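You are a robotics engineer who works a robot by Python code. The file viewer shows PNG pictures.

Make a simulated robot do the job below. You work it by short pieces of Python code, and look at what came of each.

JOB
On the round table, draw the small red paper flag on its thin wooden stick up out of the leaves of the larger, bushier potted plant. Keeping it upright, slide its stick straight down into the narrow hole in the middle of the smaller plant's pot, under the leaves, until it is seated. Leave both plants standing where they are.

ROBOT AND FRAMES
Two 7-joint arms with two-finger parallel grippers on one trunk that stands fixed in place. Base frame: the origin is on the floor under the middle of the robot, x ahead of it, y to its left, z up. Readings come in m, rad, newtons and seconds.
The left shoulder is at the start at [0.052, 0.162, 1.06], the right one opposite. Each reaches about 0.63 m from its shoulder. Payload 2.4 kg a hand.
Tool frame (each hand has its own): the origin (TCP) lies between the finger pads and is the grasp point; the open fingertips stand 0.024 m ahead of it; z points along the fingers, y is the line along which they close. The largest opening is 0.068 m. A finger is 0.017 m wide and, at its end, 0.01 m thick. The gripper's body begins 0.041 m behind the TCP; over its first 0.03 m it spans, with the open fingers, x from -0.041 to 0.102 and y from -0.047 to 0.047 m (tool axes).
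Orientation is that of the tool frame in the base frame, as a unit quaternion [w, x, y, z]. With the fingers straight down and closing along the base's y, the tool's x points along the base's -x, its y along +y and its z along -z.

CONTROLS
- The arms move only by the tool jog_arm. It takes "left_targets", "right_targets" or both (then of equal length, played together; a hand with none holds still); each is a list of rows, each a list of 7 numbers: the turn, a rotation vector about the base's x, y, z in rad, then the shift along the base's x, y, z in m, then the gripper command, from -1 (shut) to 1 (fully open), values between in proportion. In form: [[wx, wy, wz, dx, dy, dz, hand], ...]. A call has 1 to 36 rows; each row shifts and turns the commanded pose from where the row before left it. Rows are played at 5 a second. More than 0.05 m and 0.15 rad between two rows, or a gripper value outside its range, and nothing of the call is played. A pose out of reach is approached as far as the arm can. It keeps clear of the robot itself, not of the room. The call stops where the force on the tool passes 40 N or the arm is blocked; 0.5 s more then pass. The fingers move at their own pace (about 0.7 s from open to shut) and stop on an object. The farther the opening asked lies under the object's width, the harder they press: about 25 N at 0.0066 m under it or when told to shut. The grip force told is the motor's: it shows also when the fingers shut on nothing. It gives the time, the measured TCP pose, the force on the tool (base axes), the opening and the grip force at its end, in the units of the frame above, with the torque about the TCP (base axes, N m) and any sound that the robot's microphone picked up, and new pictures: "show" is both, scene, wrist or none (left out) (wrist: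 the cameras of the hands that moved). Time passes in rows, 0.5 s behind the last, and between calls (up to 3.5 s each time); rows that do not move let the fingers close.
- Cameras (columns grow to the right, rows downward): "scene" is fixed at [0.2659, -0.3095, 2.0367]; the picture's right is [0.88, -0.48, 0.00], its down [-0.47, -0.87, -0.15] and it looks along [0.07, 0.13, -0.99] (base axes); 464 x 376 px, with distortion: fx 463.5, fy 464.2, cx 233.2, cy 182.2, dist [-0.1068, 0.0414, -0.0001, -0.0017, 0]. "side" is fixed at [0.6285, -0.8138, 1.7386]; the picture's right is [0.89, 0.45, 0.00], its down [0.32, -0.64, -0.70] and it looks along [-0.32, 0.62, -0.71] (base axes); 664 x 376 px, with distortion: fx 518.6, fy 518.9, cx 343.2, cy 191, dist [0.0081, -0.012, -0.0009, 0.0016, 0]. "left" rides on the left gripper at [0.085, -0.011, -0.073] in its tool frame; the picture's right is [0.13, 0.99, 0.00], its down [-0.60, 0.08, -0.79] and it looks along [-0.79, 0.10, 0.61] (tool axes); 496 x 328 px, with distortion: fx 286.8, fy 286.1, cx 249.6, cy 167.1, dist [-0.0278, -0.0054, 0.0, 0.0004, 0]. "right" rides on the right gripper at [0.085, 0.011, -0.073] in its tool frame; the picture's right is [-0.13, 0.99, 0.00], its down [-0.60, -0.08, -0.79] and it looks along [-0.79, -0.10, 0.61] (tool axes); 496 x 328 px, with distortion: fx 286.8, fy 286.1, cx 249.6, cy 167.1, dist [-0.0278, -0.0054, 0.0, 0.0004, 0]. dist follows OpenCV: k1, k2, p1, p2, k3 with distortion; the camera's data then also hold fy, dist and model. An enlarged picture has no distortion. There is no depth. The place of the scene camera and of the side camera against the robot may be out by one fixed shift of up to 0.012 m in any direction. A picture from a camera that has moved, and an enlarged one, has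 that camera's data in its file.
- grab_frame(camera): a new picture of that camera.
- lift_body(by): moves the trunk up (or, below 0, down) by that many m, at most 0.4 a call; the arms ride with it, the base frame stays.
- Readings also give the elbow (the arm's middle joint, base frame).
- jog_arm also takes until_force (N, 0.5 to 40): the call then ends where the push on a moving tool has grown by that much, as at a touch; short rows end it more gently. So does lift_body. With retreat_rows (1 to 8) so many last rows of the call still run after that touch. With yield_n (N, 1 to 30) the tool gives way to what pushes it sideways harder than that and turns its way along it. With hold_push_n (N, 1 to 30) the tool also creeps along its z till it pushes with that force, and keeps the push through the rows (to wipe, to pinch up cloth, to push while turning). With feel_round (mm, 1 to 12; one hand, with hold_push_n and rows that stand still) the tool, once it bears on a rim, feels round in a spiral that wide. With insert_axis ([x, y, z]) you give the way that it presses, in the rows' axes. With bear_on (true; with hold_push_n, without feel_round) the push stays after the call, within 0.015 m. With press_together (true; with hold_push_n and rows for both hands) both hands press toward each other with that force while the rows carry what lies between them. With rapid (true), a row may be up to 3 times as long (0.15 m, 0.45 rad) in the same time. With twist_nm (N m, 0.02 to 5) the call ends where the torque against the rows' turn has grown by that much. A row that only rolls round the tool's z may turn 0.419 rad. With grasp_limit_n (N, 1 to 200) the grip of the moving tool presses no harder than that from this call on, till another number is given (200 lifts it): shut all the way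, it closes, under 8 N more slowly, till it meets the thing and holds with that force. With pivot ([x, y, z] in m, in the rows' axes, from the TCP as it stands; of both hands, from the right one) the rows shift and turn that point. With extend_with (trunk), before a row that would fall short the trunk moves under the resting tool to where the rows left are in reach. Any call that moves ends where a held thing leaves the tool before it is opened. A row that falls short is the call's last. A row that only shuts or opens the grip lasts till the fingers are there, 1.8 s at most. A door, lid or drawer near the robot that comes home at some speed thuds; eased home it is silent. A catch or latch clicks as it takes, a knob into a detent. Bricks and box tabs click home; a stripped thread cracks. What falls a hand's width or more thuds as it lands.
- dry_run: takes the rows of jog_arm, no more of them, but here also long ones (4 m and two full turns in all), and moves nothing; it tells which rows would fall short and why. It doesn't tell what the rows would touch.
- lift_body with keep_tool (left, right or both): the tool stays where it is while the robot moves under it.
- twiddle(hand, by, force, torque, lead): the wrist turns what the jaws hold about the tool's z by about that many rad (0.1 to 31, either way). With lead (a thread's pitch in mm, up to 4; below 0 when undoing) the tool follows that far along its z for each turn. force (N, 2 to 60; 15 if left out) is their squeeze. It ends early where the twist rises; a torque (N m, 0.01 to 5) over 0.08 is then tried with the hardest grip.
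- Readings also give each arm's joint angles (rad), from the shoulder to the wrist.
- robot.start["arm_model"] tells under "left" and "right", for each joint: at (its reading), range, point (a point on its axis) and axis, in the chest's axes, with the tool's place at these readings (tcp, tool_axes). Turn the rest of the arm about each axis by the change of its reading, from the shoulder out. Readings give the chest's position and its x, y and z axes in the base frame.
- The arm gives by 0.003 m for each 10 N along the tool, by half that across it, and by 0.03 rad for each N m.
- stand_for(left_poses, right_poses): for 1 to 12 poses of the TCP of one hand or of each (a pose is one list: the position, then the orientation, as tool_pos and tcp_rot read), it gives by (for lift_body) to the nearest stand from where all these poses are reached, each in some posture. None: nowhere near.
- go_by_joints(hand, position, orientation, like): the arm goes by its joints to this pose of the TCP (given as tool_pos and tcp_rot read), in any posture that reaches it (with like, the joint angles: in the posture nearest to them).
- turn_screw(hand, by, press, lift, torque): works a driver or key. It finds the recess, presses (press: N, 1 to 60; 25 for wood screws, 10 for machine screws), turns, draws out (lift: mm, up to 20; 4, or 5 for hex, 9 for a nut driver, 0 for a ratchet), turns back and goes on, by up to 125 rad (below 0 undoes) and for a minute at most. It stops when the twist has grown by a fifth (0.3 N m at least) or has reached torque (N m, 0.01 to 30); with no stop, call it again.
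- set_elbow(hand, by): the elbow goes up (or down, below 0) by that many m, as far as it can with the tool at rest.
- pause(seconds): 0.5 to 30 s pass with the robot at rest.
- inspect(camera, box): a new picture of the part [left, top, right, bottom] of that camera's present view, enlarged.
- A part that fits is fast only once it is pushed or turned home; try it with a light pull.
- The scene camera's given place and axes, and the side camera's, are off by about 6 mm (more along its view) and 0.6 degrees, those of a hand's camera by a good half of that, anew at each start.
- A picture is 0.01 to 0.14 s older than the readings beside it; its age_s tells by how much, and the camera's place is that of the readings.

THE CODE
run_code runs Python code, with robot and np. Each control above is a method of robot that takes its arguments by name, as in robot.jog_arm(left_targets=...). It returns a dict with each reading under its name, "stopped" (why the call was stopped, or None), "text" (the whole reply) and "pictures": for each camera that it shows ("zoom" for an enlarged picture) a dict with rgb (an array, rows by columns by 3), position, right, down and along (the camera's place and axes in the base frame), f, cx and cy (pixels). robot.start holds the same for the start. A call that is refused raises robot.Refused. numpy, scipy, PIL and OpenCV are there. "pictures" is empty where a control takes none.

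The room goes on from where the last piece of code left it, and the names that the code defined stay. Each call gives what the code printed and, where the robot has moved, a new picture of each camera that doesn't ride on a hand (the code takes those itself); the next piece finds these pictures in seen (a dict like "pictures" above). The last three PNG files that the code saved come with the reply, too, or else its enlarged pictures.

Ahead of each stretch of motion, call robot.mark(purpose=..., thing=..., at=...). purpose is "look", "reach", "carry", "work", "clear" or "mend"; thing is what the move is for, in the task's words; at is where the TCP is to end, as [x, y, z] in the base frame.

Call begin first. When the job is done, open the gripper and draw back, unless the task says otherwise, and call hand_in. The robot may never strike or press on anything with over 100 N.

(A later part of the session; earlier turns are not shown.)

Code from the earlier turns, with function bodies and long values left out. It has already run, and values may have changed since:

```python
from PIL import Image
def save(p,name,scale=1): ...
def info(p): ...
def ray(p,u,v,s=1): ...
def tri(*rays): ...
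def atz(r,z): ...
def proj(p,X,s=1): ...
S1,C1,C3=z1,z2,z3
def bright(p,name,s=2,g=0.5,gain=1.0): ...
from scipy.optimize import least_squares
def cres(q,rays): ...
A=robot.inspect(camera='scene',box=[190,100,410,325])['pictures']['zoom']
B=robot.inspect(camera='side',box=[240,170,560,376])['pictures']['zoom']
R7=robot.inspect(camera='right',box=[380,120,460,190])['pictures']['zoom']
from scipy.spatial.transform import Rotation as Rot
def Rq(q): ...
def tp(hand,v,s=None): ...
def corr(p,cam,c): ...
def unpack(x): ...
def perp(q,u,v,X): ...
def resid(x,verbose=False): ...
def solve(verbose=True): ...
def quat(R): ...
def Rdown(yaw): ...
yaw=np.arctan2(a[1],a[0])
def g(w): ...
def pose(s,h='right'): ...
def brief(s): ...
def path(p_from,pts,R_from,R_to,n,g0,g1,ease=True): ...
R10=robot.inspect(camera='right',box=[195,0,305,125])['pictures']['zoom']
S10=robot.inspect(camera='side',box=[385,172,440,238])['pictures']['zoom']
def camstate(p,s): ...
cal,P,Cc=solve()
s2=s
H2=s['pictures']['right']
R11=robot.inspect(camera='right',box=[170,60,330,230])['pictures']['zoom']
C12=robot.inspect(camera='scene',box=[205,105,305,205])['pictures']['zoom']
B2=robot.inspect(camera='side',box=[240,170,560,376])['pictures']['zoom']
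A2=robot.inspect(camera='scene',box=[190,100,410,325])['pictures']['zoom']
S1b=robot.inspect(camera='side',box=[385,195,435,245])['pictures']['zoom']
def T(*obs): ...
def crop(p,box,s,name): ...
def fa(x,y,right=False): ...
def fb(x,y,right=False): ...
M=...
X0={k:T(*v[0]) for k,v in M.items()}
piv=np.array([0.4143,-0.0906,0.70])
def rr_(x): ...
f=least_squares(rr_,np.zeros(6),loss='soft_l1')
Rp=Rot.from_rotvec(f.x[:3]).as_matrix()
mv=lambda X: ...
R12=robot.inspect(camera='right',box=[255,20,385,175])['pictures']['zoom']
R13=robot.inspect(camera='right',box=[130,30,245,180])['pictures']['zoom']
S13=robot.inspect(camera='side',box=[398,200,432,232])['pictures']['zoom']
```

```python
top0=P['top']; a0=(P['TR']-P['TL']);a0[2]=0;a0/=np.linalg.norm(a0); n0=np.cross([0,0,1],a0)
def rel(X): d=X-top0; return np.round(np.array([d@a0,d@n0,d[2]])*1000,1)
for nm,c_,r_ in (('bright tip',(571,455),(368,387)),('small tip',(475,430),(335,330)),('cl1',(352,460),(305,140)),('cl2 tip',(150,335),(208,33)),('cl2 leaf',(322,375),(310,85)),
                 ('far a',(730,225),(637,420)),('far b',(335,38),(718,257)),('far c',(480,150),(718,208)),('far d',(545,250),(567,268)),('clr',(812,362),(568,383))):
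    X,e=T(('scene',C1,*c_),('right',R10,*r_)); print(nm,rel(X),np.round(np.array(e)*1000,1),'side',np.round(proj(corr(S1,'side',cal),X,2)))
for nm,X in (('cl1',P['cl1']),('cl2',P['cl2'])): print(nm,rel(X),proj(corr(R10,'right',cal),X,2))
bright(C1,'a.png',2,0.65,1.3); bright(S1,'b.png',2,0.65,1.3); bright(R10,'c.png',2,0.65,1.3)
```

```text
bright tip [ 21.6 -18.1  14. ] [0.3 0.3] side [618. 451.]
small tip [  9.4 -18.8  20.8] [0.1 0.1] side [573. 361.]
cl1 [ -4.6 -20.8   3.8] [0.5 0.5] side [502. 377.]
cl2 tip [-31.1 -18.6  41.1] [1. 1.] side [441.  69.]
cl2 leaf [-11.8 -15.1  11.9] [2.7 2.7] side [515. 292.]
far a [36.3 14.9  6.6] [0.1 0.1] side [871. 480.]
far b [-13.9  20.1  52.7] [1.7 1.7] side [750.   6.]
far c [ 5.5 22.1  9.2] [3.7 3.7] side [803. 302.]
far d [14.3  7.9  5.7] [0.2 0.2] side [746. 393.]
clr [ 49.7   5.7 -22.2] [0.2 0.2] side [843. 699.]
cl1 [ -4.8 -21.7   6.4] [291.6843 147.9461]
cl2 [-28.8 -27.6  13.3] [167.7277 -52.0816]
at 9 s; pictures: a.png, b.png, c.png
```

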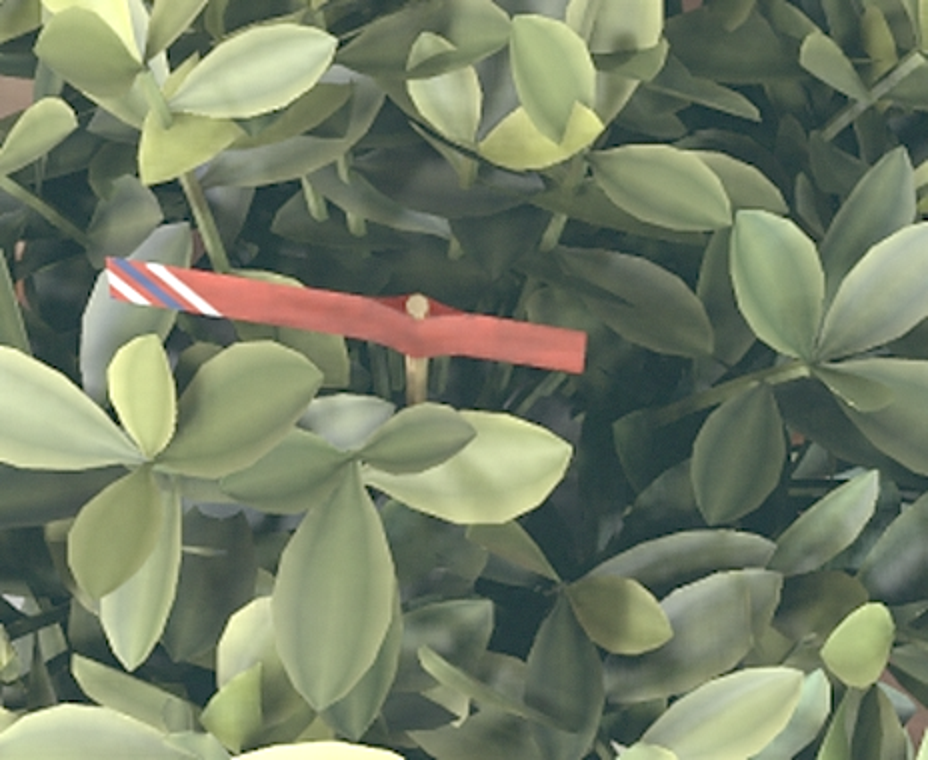

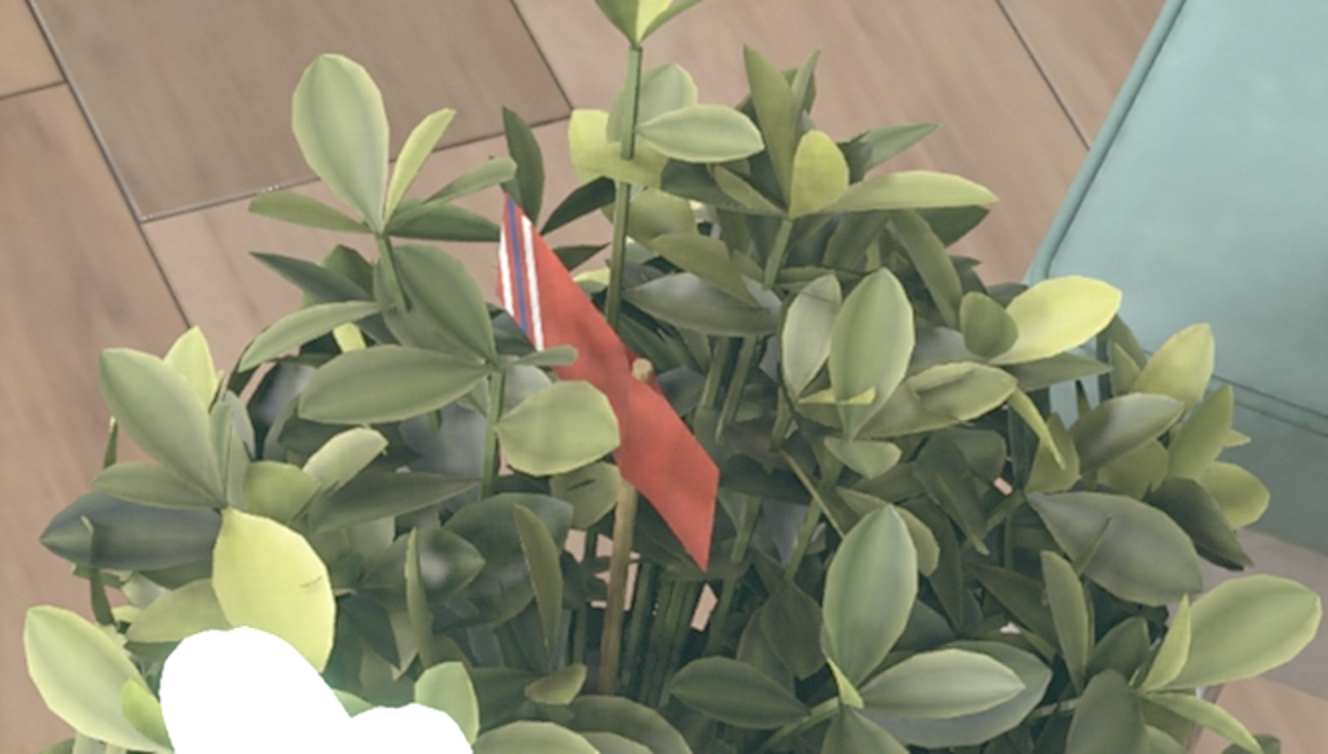

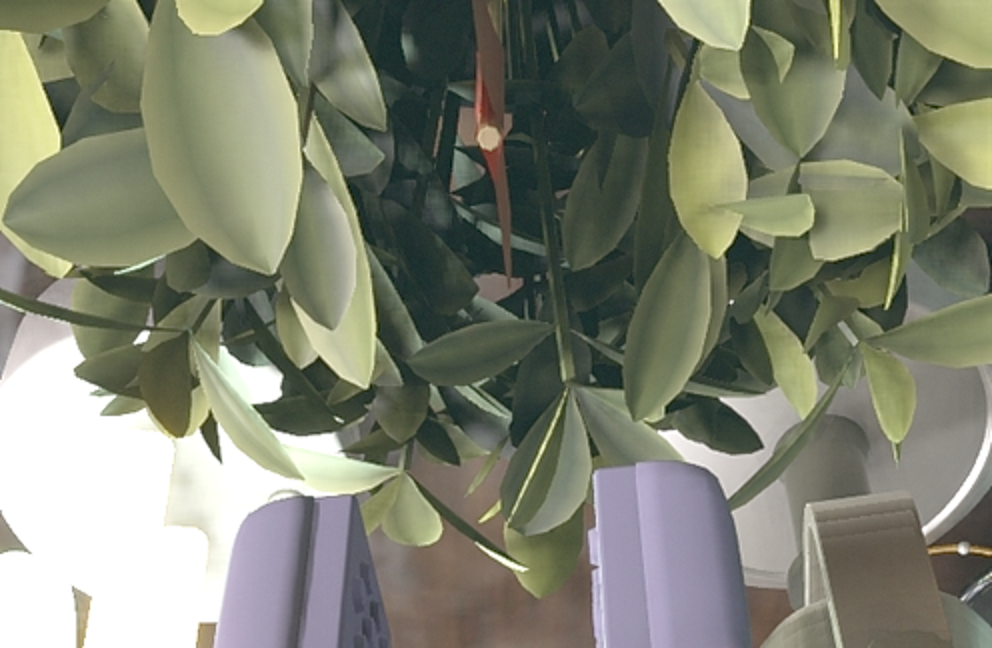

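```python
def toolray(p,s,u,v):
    cs=camstate(p,s); o,d=ray(corr(p,'right',cal),u,v,2); R=Rq(s['right_tcp_rot'])
    return R.T@(o-cs['right_tool_pos']),R.T@d
def atx(r,x): o,d=r; return o+d*(x-o[0])/d[0]
for nm,uv in (('R in tip',(568,115)),('R out tip',(655,118)),('R out step lo',(686,252)),('R out step hi',(700,258)),('R out root',(744,527)),('R in root',(595,550)),('R in mid',(571,260)),('L in tip',(390,136)),('L out step lo',(283,283)),('L out step hi',(266,295)),('L out root',(214,550))):
    print(nm,np.round(atx(toolray(R11,s2,*uv),0.0085)*1000,1))
c2s=camstate(R11,s2)
dz=c2s['right_tool_pos'][2]-0.8839
for nm,p_,uv,z in (('top',R11,(439,162),dz),('top',R12,(144,347),dz),('TR',R11,(427,290),dz+0.001)):
    print(nm,np.round(atz(toolray(p_,s2,*uv),z)*1000,1))
X,e=T(('scene',C1,712,352),('right',R10,567,268)); print('far dark leaf tip',rel(X),e)
X,e=T(('scene',C1,480,150),('right',R10,718,208));
for nm,s_,c_ in (('a',(790,215),(470,165)),('b',(998,198),(600,120)),('c',(850,437),(595,150)),('d',(780,305),(543,185)),('e',(850,437),(555,140)),('f',(790,215),(455,130))):
    X,e=T(('side',S1,*s_),('scene',C1,*c_)); print(nm,rel(X),np.round(e[0]*1000,1),np.round(proj(corr(R10,'right',cal),X,2)))
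```

```text
R in tip [ 8.5  9.5 24. ]
R out tip [ 8.5 18.6 22. ]
R out step lo [ 8.5 19.8  1.9]
R out step hi [ 8.5 21.   0.9]
R out root [  8.5  21.1 -28.3]
R in root [  8.5   9.5 -29.5]
R in mid [8.5 8.9 2.2]
L in tip [  8.5 -10.   23.6]
L out step lo [  8.5 -19.5   2.6]
L out step hi [  8.5 -21.    1.2]
L out root [  8.5 -21.6 -27.3]
top [ 6.5 -4.8 20.9]
top [ 6.5 -4.6 20.9]
TR [-14.2  -9.9  21.9]
far dark leaf tip [ 37.3   7.2 -32.8] [0.00043292633043667117, 0.00043292633043675465]
a [ 4.9 14.3 29.8] 3.1 [628. 306.]
b [22.7 26.1 43.8] 10.9 [753. 514.]
c [18.4 24.6 -8.1] 0.4 [699. 224.]
d [12.8 12.6 20.5] 0.0 [613. 324.]
e [ 13.6  27.5 -14.8] 0.4 [716. 158.]
f [ 1.9 18.2 25.3] 1.8 [661. 252.]
at 9 s; pictures: none, as the robot has not moved
```

```python
R2=Rq(s2['right_tcp_rot'])
yaw2=yaw+np.radians(-14.0)
a2=np.array([np.cos(yaw2),np.sin(yaw2),0]); n2=np.cross([0,0,1],a2)
d=R2@np.array([0.0065,-0.0047,0])+0.0008*n2; d[2]=0
print(d)
robot.mark(purpose='mend',thing='small red paper flag',at=(np.array(s2['right_tool_pos'])+d+[0,0,0.005]).round(4).tolist())
dy=np.radians(-14.0)
rows=[[0,0,0,0,0,0.004,g(0.018)],
      [0,0,0.1*dy,*(0.1*d[:2]),0.0015,g(0.007)],
      [0,0,0.3*dy,*(0.3*d[:2]),0,g(0.007)],
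      [0,0,0.35*dy,*(0.35*d[:2]),0,g(0.007)],
      [0,0,0.25*dy,*(0.25*d[:2]),0,g(0.007)]]
s=robot.jog_arm(right_targets=rows,until_force=3,show='wrist'); brief(s); s3=s
H3=s['pictures']['right']
R14=robot.inspect(camera='right',box=[190,40,310,180])['pictures']['zoom']
S14=robot.inspect(camera='side',box=[385,195,435,245])['pictures']['zoom']
save(H3,'a.png',2); bright(R14,'b.png',2,0.7,1.2); bright(S14,'c.png',2,0.75,1.2)
print(camstate(R14,s3))
```

```text
[-0.0074  0.0007  0.    ]
{'stopped': None, 'time_s': 10.5, 'right_tool_pos': [0.407, -0.09, 0.9111], 'right_tcp_rot': [0.003, 0.437, 0.9, 0.0], 'right_force': [-0.4, 0.2, 0.1], 'right_moment': [0.03, -0.01, 0.02], 'right_grip_width': 0.0071, 'right_grip_force': 0.0, 'right_joint angles': [1.429, 0.522, -1.485, 1.506, 1.367, -1.525, 1.883], 'right_elbow': [0.2551, -0.2575, 1.0915], "right joints allow a turn about the tool's z of": [1.222, -4.887], 'chest position': [0.0287, 0.0024, 1.1419]}
{'right_tool_pos': array([ 0.4068, -0.0897,  0.91  ]), 'right_tcp_rot': [0.003, 0.437, 0.9, 0.0]}
at 10 s; pictures: scene, side, a.png, b.png, c.png
```

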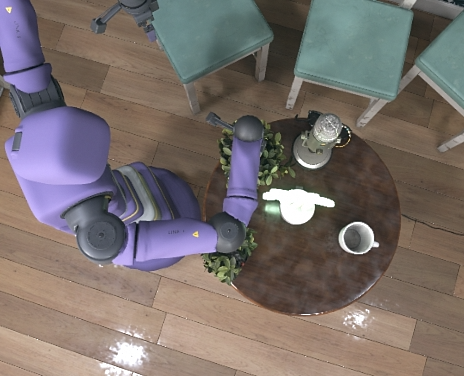

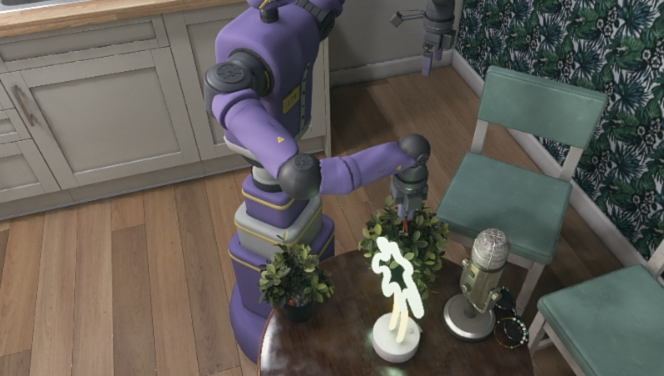

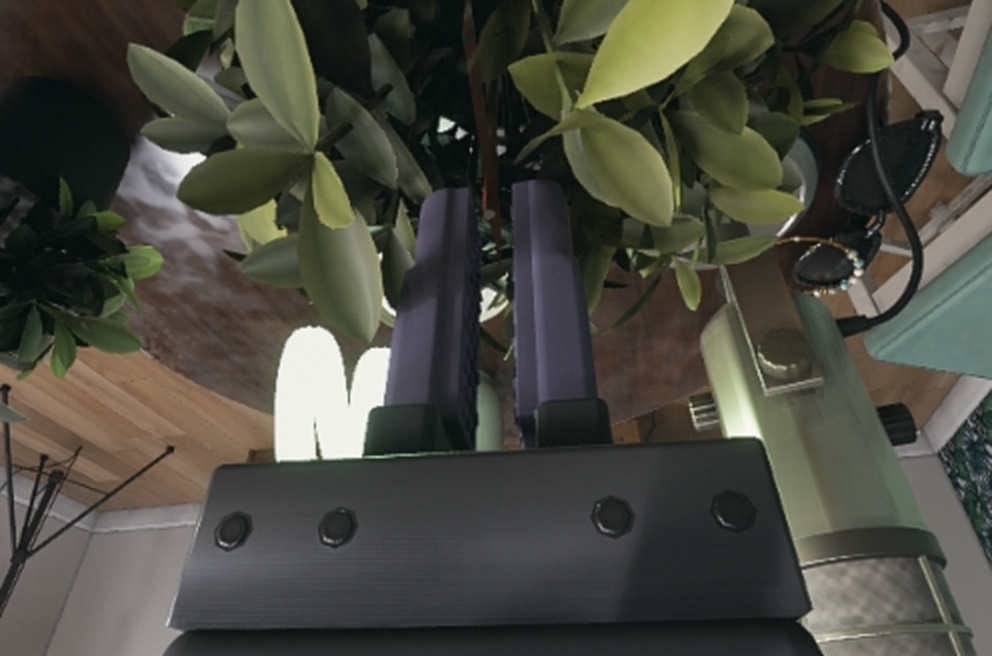

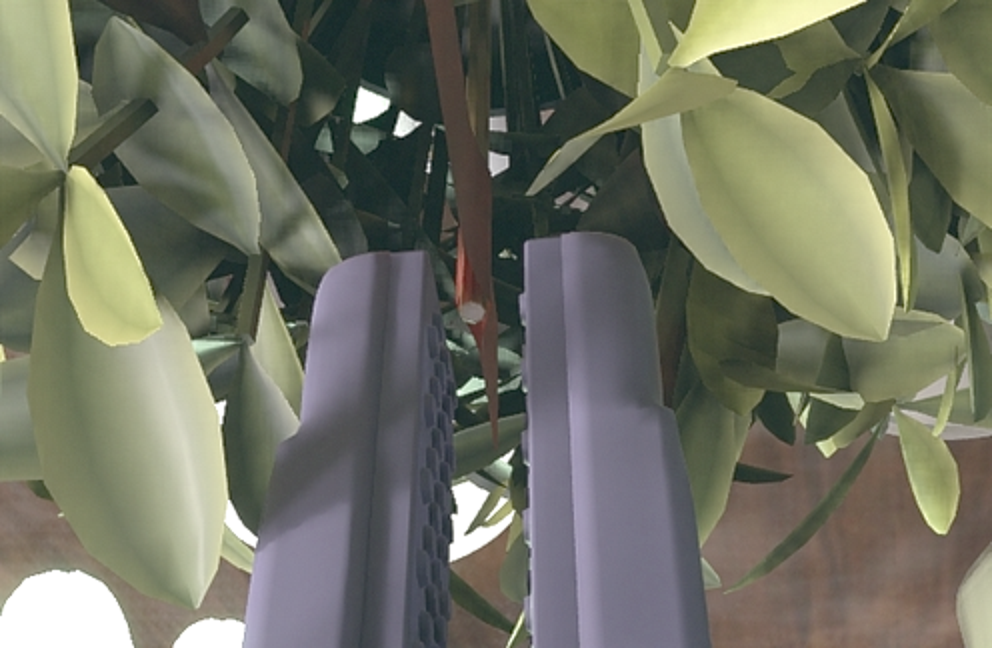

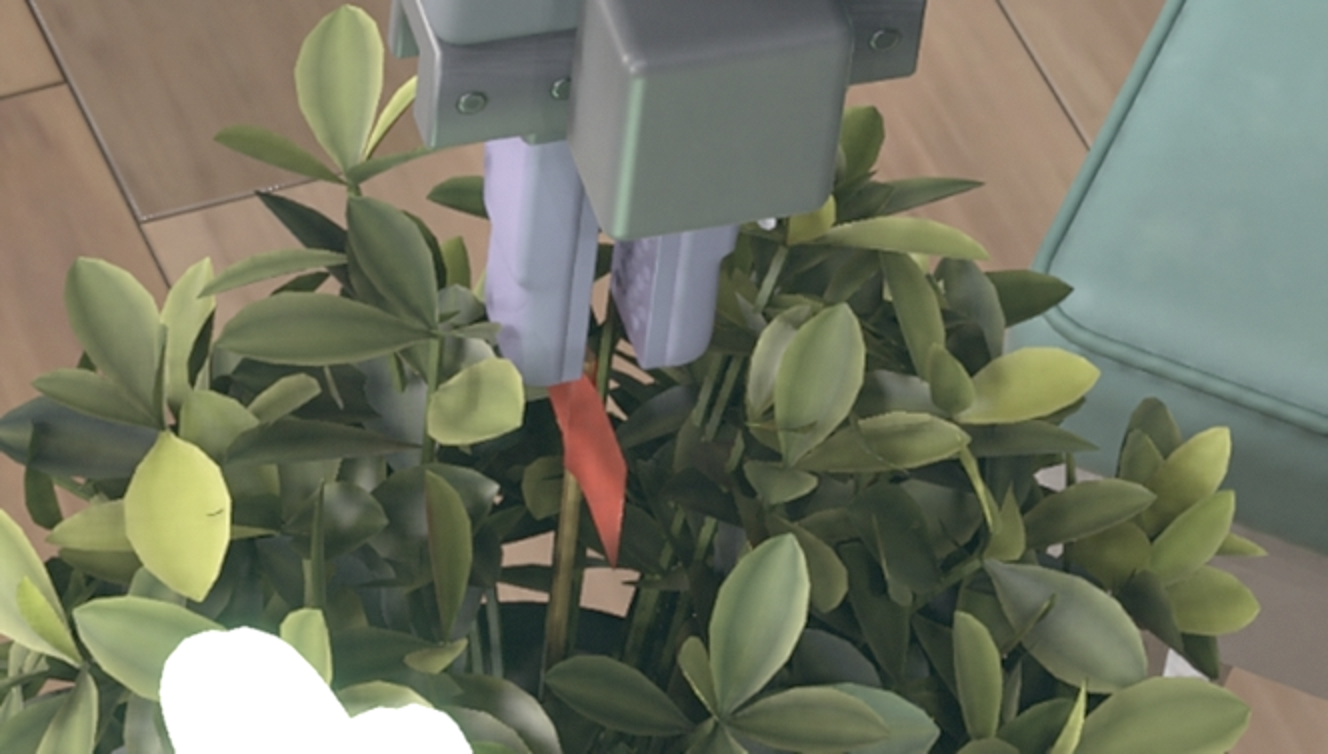

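```python
X,e=T(('side',S1,637,45),('scene',C1,150,70),('right',R7,797,597)); print('tall base',rel(X),e)
X,e=T(('side',B,*fb(402,58)),('scene',A,*fa(135,118))); print('tall bright tip',rel(X),e)
X,e=T(('side',B,*fb(341,50)),('scene',C1,38,52)); print('tall dark tip?',rel(X),e)
X,e=T(('side',S10,697,251),('scene',C1,200,0)); print('tall small?',rel(X),e)
X,e=T(('side',S1,330,55),('scene',A,*fa(92,275))); print('cl2 big tip',rel(X),e)
X,e=T(('side',S1,455,110),('scene',C1,150,335)); print('cl2 yellow tip',rel(X),e)
X,e=T(('side',S1,515,165),('scene',C1,322,375)); print('cl2 inner tip',rel(X),e,proj(corr(R10,'right',cal),X,2))
c3s=camstate(R14,s3); dz=c3s['right_tool_pos'][2]-0.8839
for nm,uv,z in (('top',(471,313),dz),('TR',(497,445),dz+0.001)):
    print(nm,np.round(atz(toolray(R14,s3,*uv),z)*1000,1))
print('TL',np.round(atz(toolray(H3,s3,465,0),dz+0.002)*1000,1))
for nm,uv in (('R in tip',(525,240)),('L in tip',(426,250))): print(nm,np.round(atx(toolray(R14,s3,*uv),0.0085)*1000,1))
H3z=robot.inspect(camera='right',box=[0,20,110,220])['pictures']['zoom']
C14=robot.inspect(camera='scene',box=[205,105,305,205])['pictures']['zoom']
bright(H3z,'a.png',2,0.55,1.5); save(C14,'b.png',2)
```

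```text
tall base [-36.8  18.4  23. ] [0.00023098303164085284, 0.0004266205737421976, 0.0002736718232984759]
tall bright tip [-56.8  39.4  24.2] [0.0007791838434844965, 0.000779183843484599]
tall dark tip? [-48.9  12.5  47. ] [2.4093081102546924e-05, 2.409308110251875e-05]
tall small? [-30.2  27.2  37.5] [0.0030478588452206965, 0.00304785884522054]
cl2 big tip [-63.  -19.3  13. ] [0.002077528989179951, 0.0020775289891799085]
cl2 yellow tip [-30.8 -15.8  31.5] [1.0368279458859531e-05, 1.0368279458833353e-05]
cl2 inner tip [ -9.4 -19.6  42.8] [0.0002422937474557367, 0.00024229374745573222] [269.7885 289.3447]
top [-1.5 -1.5 26.1]
TR [-21.2  -1.5  27.1]
TL [42.8  0.7 28.1]
R in tip [ 8.5  4.8 23.5]
L in tip [ 8.5 -4.2 23.5]
at 10 s; pictures: a.png, b.png
```

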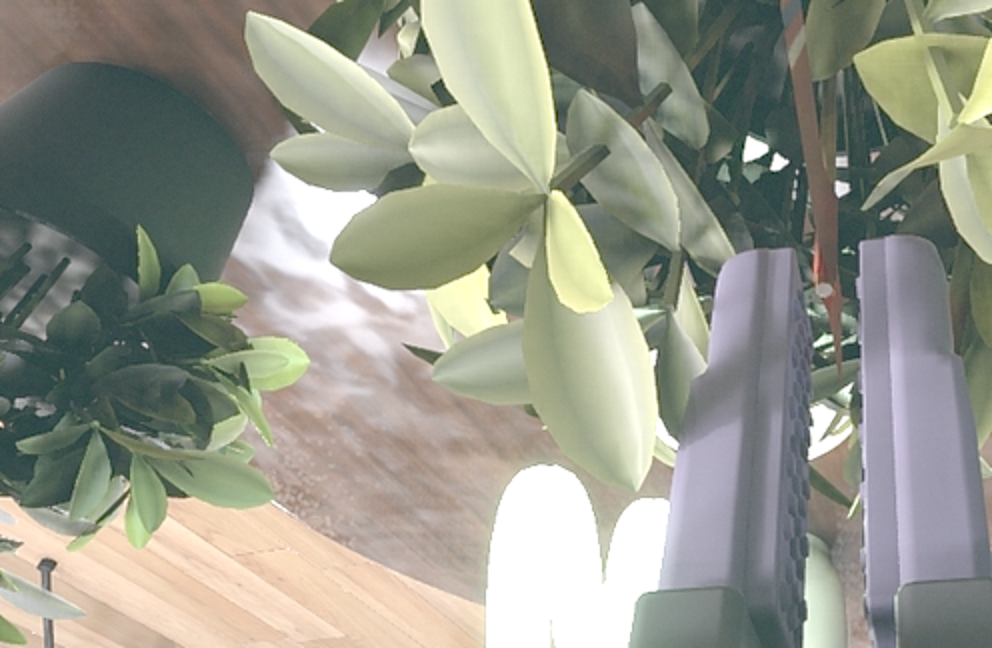

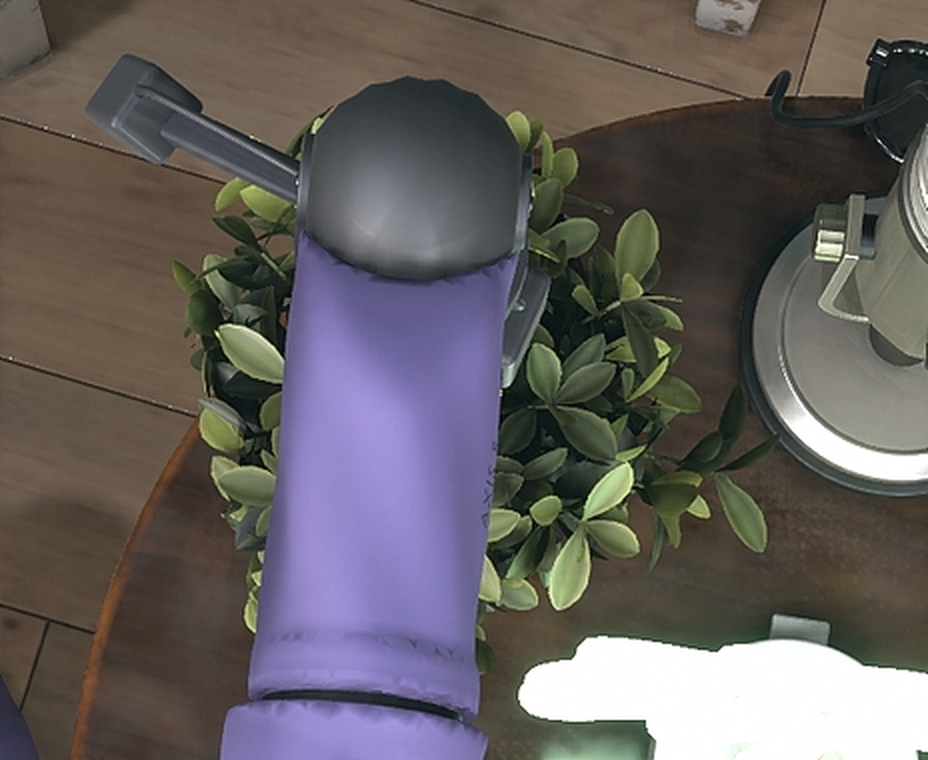

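```python
R3=Rq(s3['right_tcp_rot'])
d=R3@np.array([-0.0013,-0.001,0]); d[2]=0
robot.mark(purpose='reach',thing='small red paper flag',at=(np.array(s3['right_tool_pos'])+d+[0,0,-0.0175]).round(4).tolist())
rows=[[0,0,np.radians(-1.5),*d[:2],-0.0005,g(0.007)]]+[[0,0,0,0,0,-z,g(0.007)] for z in (0.002,0.003,0.003,0.003,0.003,0.003)]
s=robot.jog_arm(right_targets=rows,until_force=2.5,show='wrist'); brief(s); s4=s
H4=s['pictures']['right']
R15=robot.inspect(camera='right',box=[190,40,310,180])['pictures']['zoom']
S15=robot.inspect(camera='side',box=[385,195,435,245])['pictures']['zoom']
save(H4,'a.png',2); bright(R15,'b.png',2,0.7,1.2); bright(S15,'c.png',2,0.75,1.2)
print(camstate(R15,s4))
```

```text
{'stopped': "stopped in row 4 (right hand): the force on the tool changed by as much as was asked; the commanded pose now lies on the row's line, as far along as the tool got", 'time_s': 11.8, 'right_tool_pos': [0.4068, -0.0915, 0.9086], 'right_tcp_rot': [0.003, 0.447, 0.894, -0.001], 'right_force': [1.0, -0.1, -0.4], 'right_moment': [0.0, -0.04, 0.02], 'right_grip_width': 0.0072, 'right_grip_force': 0.0, 'right_joint angles': [1.422, 0.525, -1.484, 1.504, 1.361, -1.524, 1.902], 'right_elbow': [0.2521, -0.2581, 1.0917], "right joints allow a turn about the tool's z of": [1.047, -4.887], 'chest position': [0.0287, 0.0024, 1.1419]}
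{'right_tool_pos': array([ 0.4066, -0.092 ,  0.9074]), 'right_tcp_rot': [0.003, 0.447, 0.894, -0.001]}
at 12 s; pictures: scene, side, a.png, b.png, c.png
```

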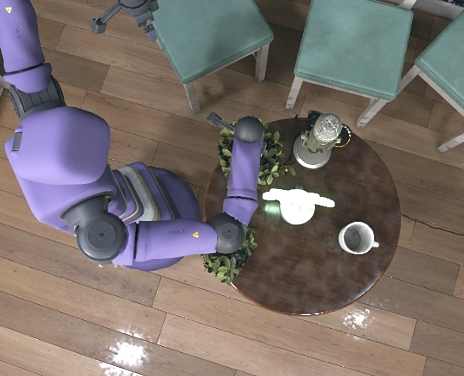

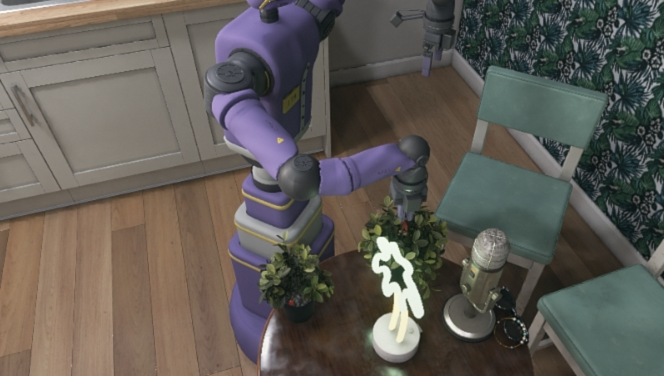

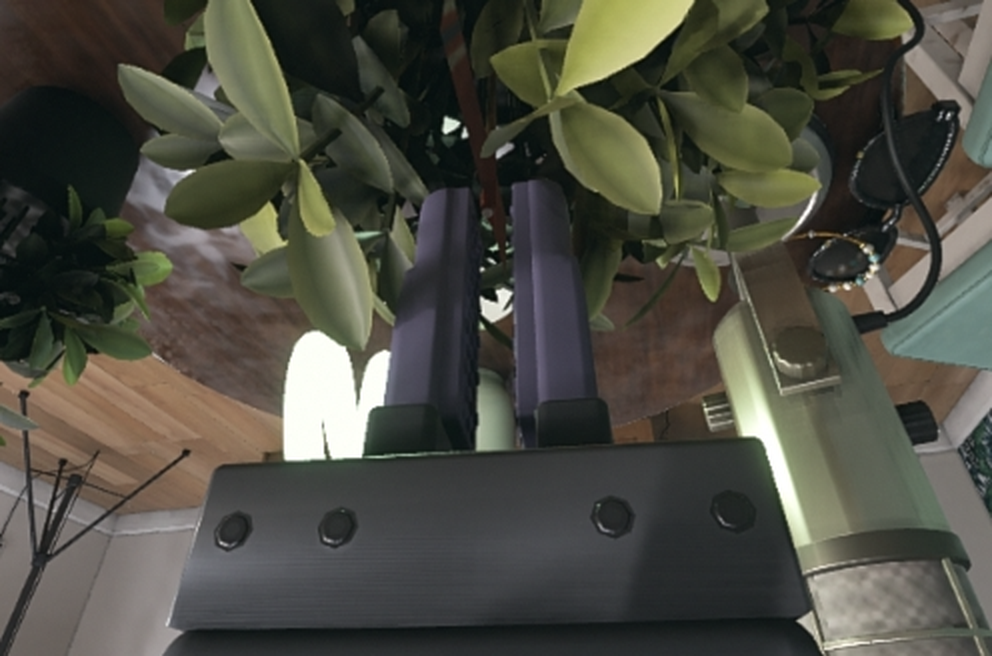

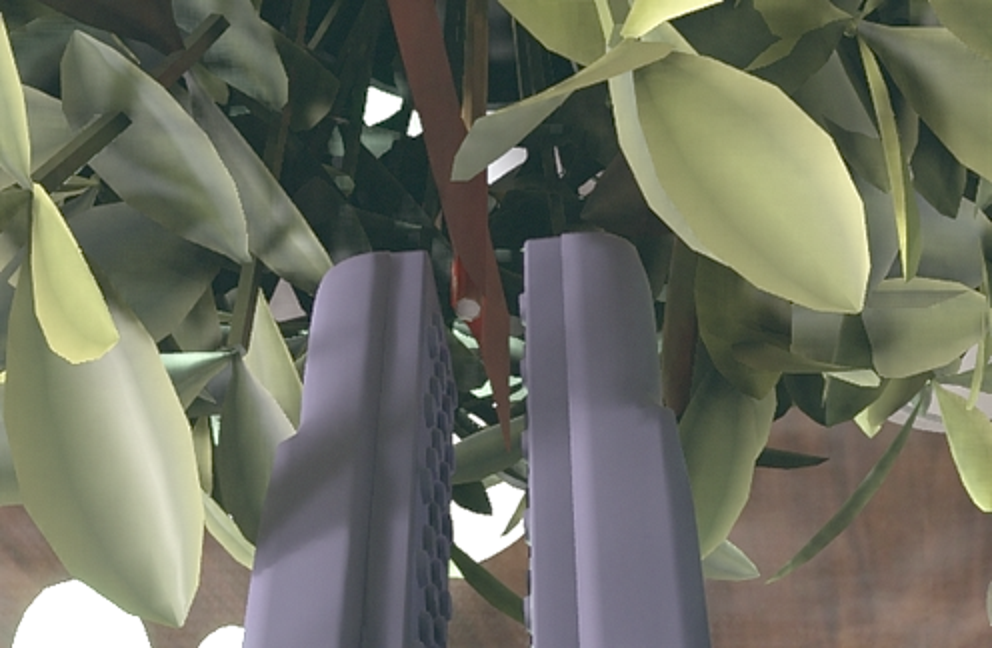

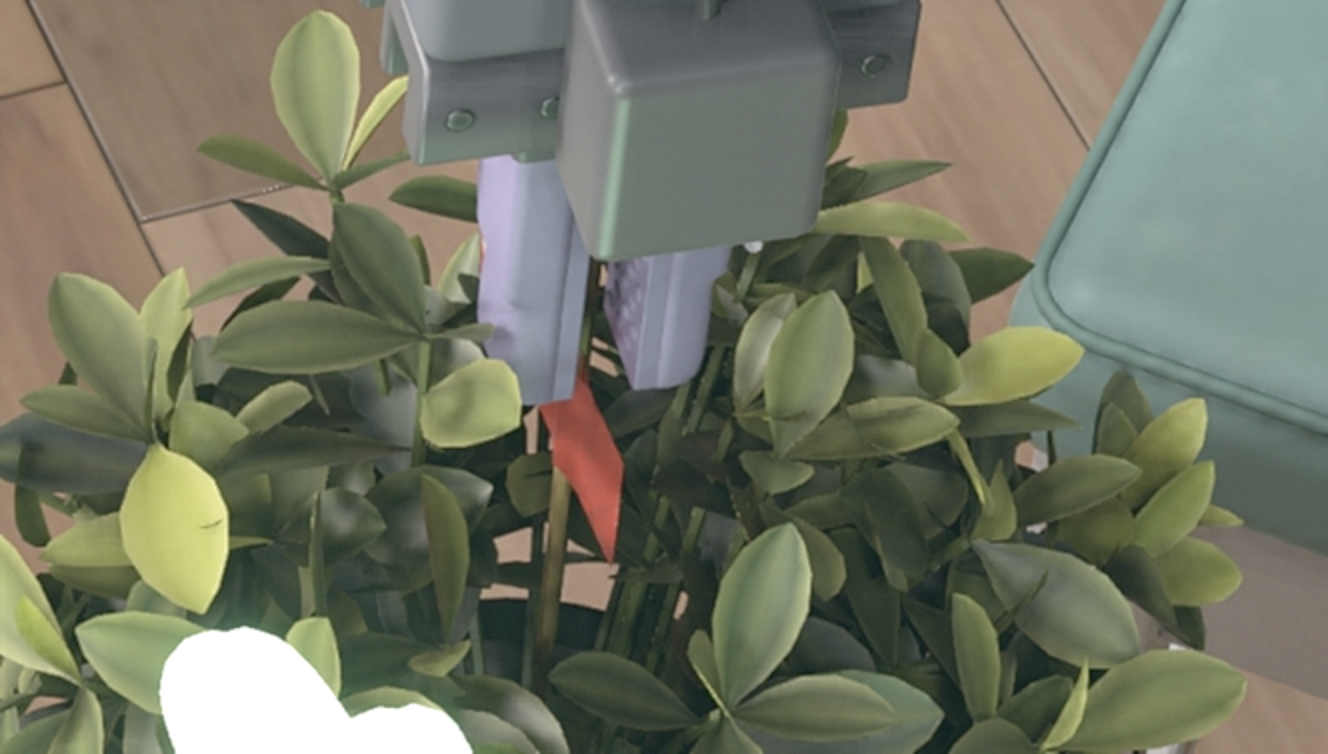

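```python
for nm,c_,r_ in (('grey tip',(393,408),(385,130)),('grey tip2',(395,412),(384,125)),('leaf under paper',(347,385),(380,165)),('leaf under paper b',(345,345),(383,160))):
    X,e=T(('scene',C1,*c_),('right',R10,*r_)); print(nm,rel(X),np.round(np.array(e)*1000,1),'side',np.round(proj(corr(S1,'side',cal),X,2)),'R7',np.round(proj(corr(R7,'right',cal),X,2)))
R16=robot.inspect(camera='right',box=[180,45,270,125])['pictures']['zoom']
S16=robot.inspect(camera='side',box=[396,208,416,228])['pictures']['zoom']
bright(R16,'a.png',2,0.5,1.8); bright(S16,'b.png',2,0.55,1.6)
im=Image.fromarray(np.asarray(R10['rgb'])).crop((110,0,330,200)); im=Image.fromarray((np.clip(np.array(im)/255*1.8,0,1)**0.5*255).astype(np.uint8)).resize((880,800),Image.BICUBIC); im.save('c.png')
c4s=camstate(R15,s4); dz=c4s['right_tool_pos'][2]-0.8839
for nm,uv,z in (('top',(467,308),dz),('TR',(508,450),dz+0.001)):
    print(nm,np.round(atz(toolray(R15,s4,*uv),z)*1000,1))
```

```text
grey tip [ -0.9 -12.3  -3.2] [0.1 0.1] side [563. 407.] R7 [215. 480.]
grey tip2 [ -0.6 -12.5  -4.9] [0.1 0.1] side [561. 416.] R7 [207. 468.]
leaf under paper [ -5.9 -12.6  12.8] [1.7 1.7] side [553. 310.] R7 [297. 576.]
leaf under paper b [ -7.7 -10.2  17.7] [0. 0.] side [563. 272.] R7 [342. 612.]
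top [ 1.3 -1.8 23.5]
TR [-19.5  -0.5  24.5]
at 12 s; pictures: a.png, b.png, c.png
```

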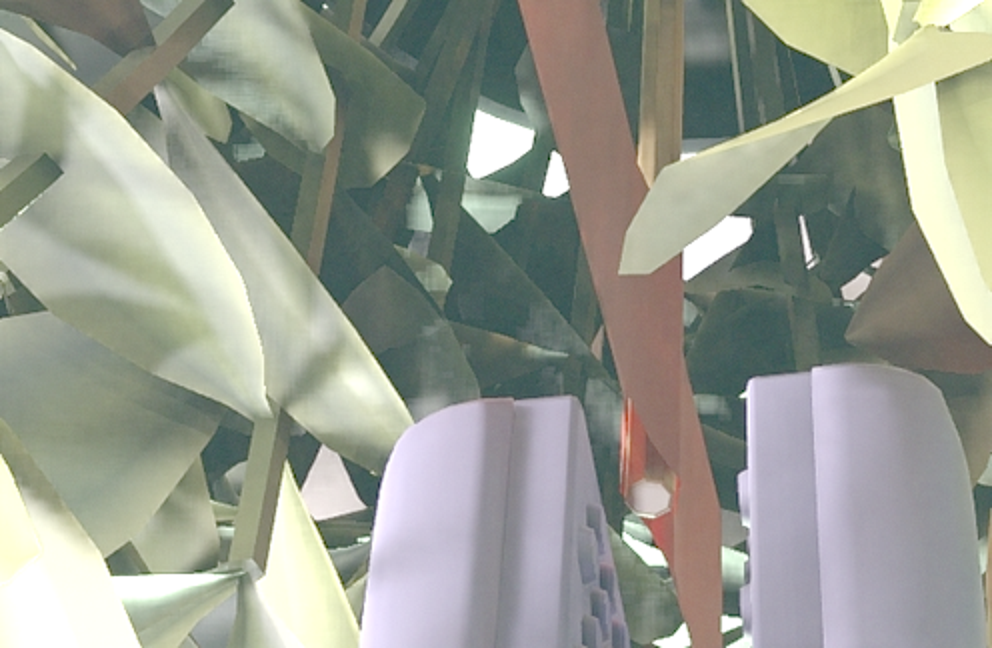

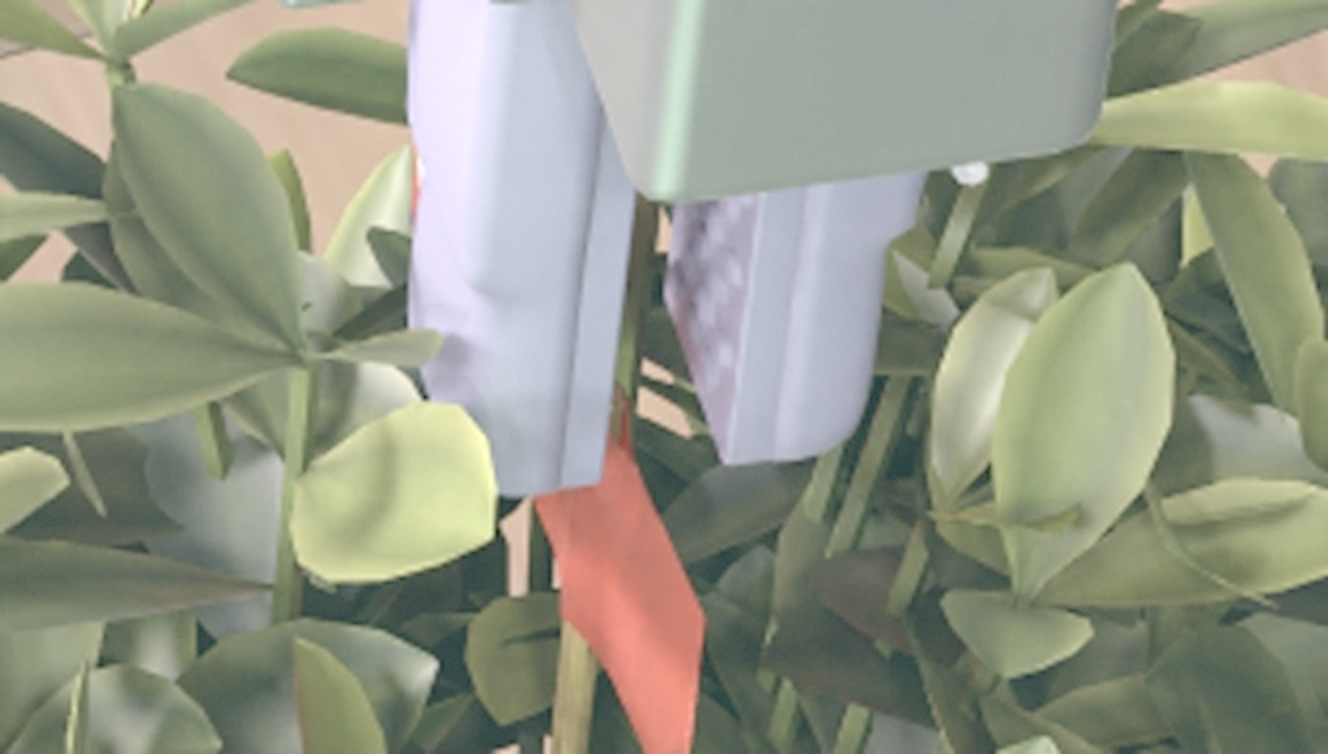

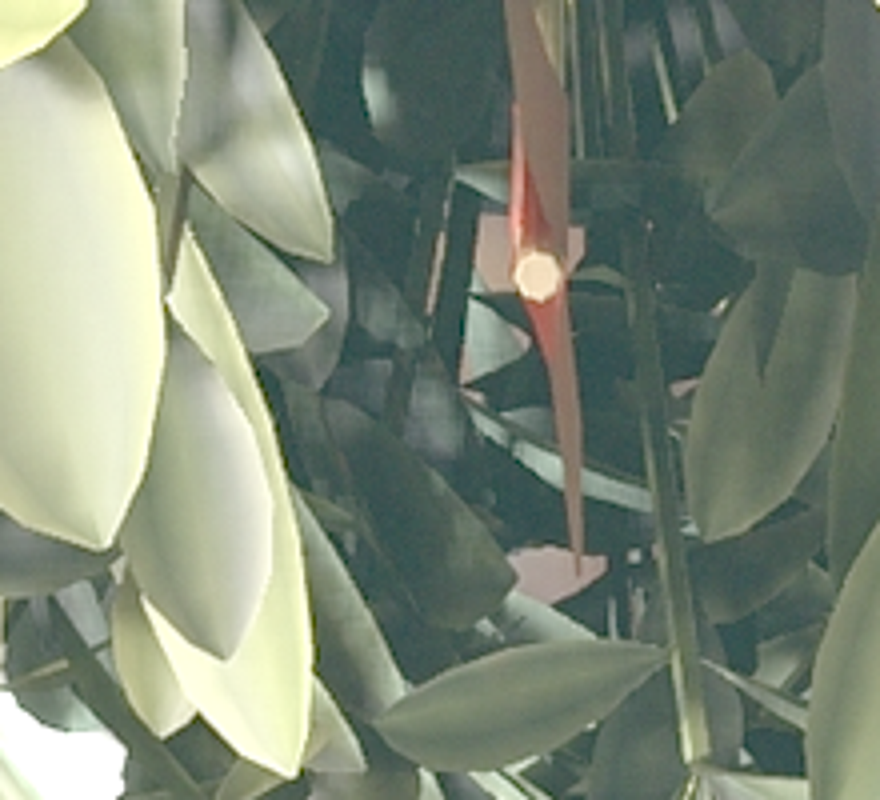

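```python
R4=Rq(s4['right_tcp_rot'])
d=R4@np.array([-0.0093,-0.0002,0]); d[2]=0
robot.mark(purpose='mend',thing='small red paper flag',at=(np.array(s4['right_tool_pos'])+d+[0,0,0.002]).round(4).tolist())
dy=np.radians(3.6)
rows=[[0,0,0.1*dy,*(0.1*d[:2]),0.002,g(0.007)],[0,0,0.5*dy,*(0.5*d[:2]),0,g(0.007)],[0,0,0.4*dy,*(0.4*d[:2]),0,g(0.007)]]
s=robot.jog_arm(right_targets=rows,until_force=2.5,show='wrist'); brief(s); s5=s
H5=s['pictures']['right']
R17=robot.inspect(camera='right',box=[190,40,310,180])['pictures']['zoom']
S17=robot.inspect(camera='side',box=[385,195,435,245])['pictures']['zoom']
save(H5,'a.png',2); bright(R17,'b.png',2,0.55,1.5); bright(S17,'c.png',2,0.75,1.2)
print(camstate(R17,s5))
```

```text
{'stopped': None, 'time_s': 12.7, 'right_tool_pos': [0.4119, -0.0987, 0.9093], 'right_tcp_rot': [0.001, 0.419, 0.908, -0.002], 'right_force': [-0.2, -0.6, -0.3], 'right_moment': [-0.01, 0.03, 0.0], 'right_grip_width': 0.0072, 'right_grip_force': 0.1, 'right_joint angles': [1.429, 0.534, -1.48, 1.475, 1.372, -1.525, 1.801], 'right_elbow': [0.2538, -0.2621, 1.0921], "right joints allow a turn about the tool's z of": [1.222, -4.712], 'chest position': [0.0286, 0.0022, 1.1419]}
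{'right_tool_pos': array([ 0.4117, -0.0984,  0.9101]), 'right_tcp_rot': [0.001, 0.419, 0.908, -0.002]}
at 13 s; pictures: scene, side, a.png, b.png, c.png
```

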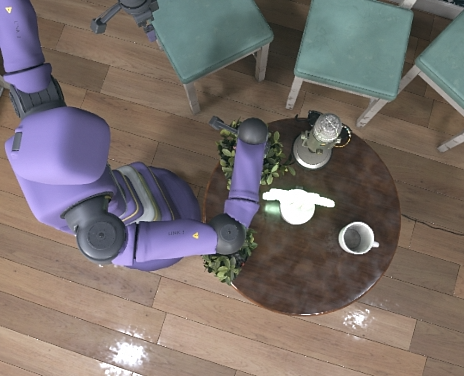

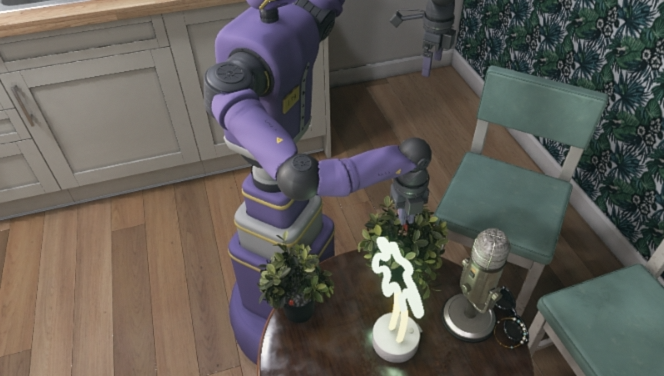

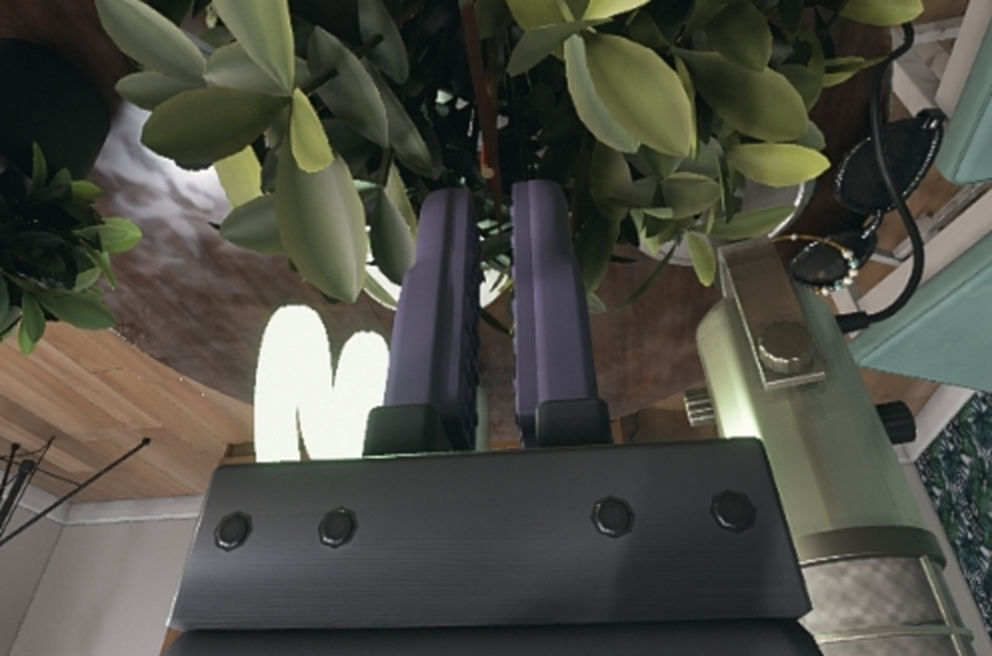

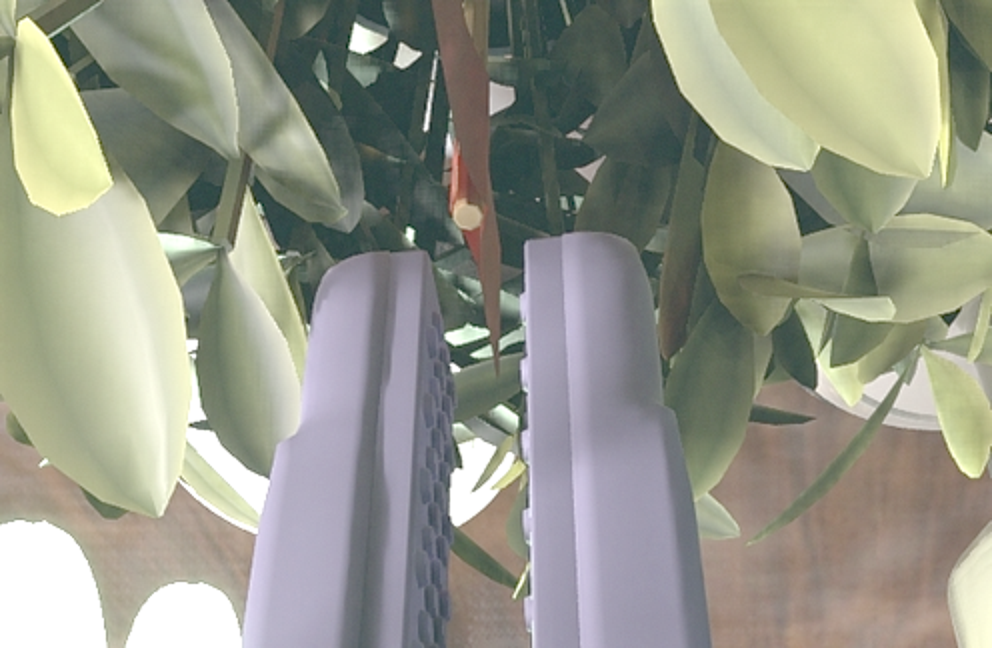

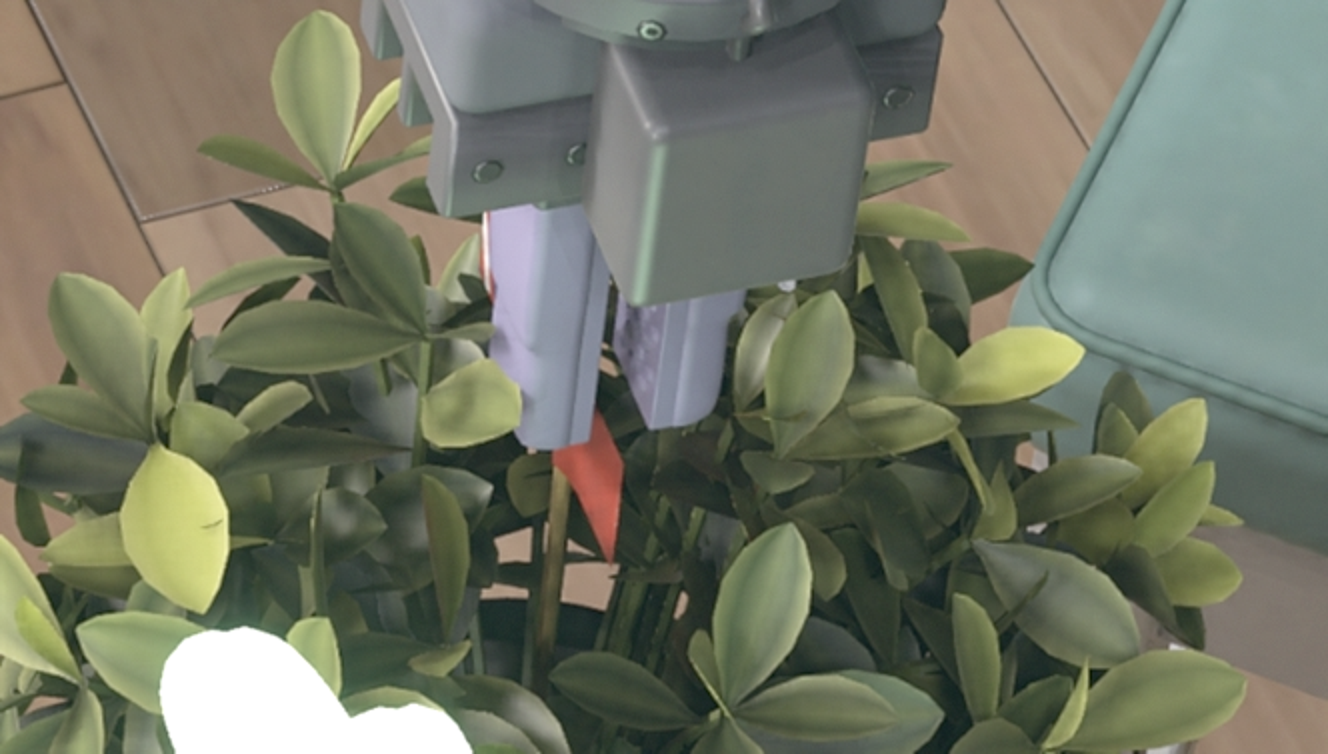

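```python
c5s=camstate(R17,s5); dz=c5s['right_tool_pos'][2]-0.8839
for nm,uv,z in (('top',(467,214),dz),('TR',(498,375),dz+0.001),('grey tip',(346,214),dz+0.0032),('grey edge',(310,130),dz+0.004),('small tip',(275,470),dz-0.0208),('small edge',(300,395),dz-0.017),('bright edge',(303,360),dz-0.005)):
    print(nm,np.round(atz(toolray(R17,s5,*uv),z)*1000,1))
print('tri top',T(('right',R17,467,214),('right',R15,467,308)), 'BR', atz(ray(corr(S17,'side',cal),612,563,2),0.8625), 'TR',T(('right',R17,498,375),('side',S17,623,465)))
X=T(('right',R17,498,375),('side',S17,623,465))[0]; print(Rq(s5['right_tcp_rot']).T@(X-c5s['right_tool_pos']))
X,e=T(('side',S1,600,525),('right',R10,384,157)); print('olive',rel(X),e)
X,e=T(('side',S1,617,480),('right',R10,384,157)); print('olive',rel(X),e)
X,e=T(('side',S1,580,528),('right',R10,350,176)); print('olive',rel(X),e)
```

```text
top [ 9.6 -0.5 26.2]
TR [-11.3  -0.3  27.2]
grey tip [  8.7 -12.   29.4]
grey edge [ 17.2 -13.4  30.2]
small tip [  0.7 -18.4   5.4]
small edge [  5.7 -15.3   9.2]
bright edge [ -1.3 -17.8  21.2]
tri top (array([ 0.4026, -0.088 ,  0.8893]), [0.00032192602380607977, 0.00032192602380592424]) BR [ 0.419  -0.1087  0.8625] TR (array([ 0.4186, -0.1076,  0.8828]), [0.00025371505433135057, 0.0002537150543313501])
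[-0.0114 -0.0006  0.0274]
olive [ 10.2 -13.4 -17.1] [0.0017990748851686065, 0.001799074885168522]
olive [  7.8 -11.3 -10.8] [0.003133785159999067, 0.0031337851599989837]
olive [ 11.  -17.6 -14.6] [0.002044074863054495, 0.0020440748630546897]
at 13 s; pictures: none, as the robot has not moved
```

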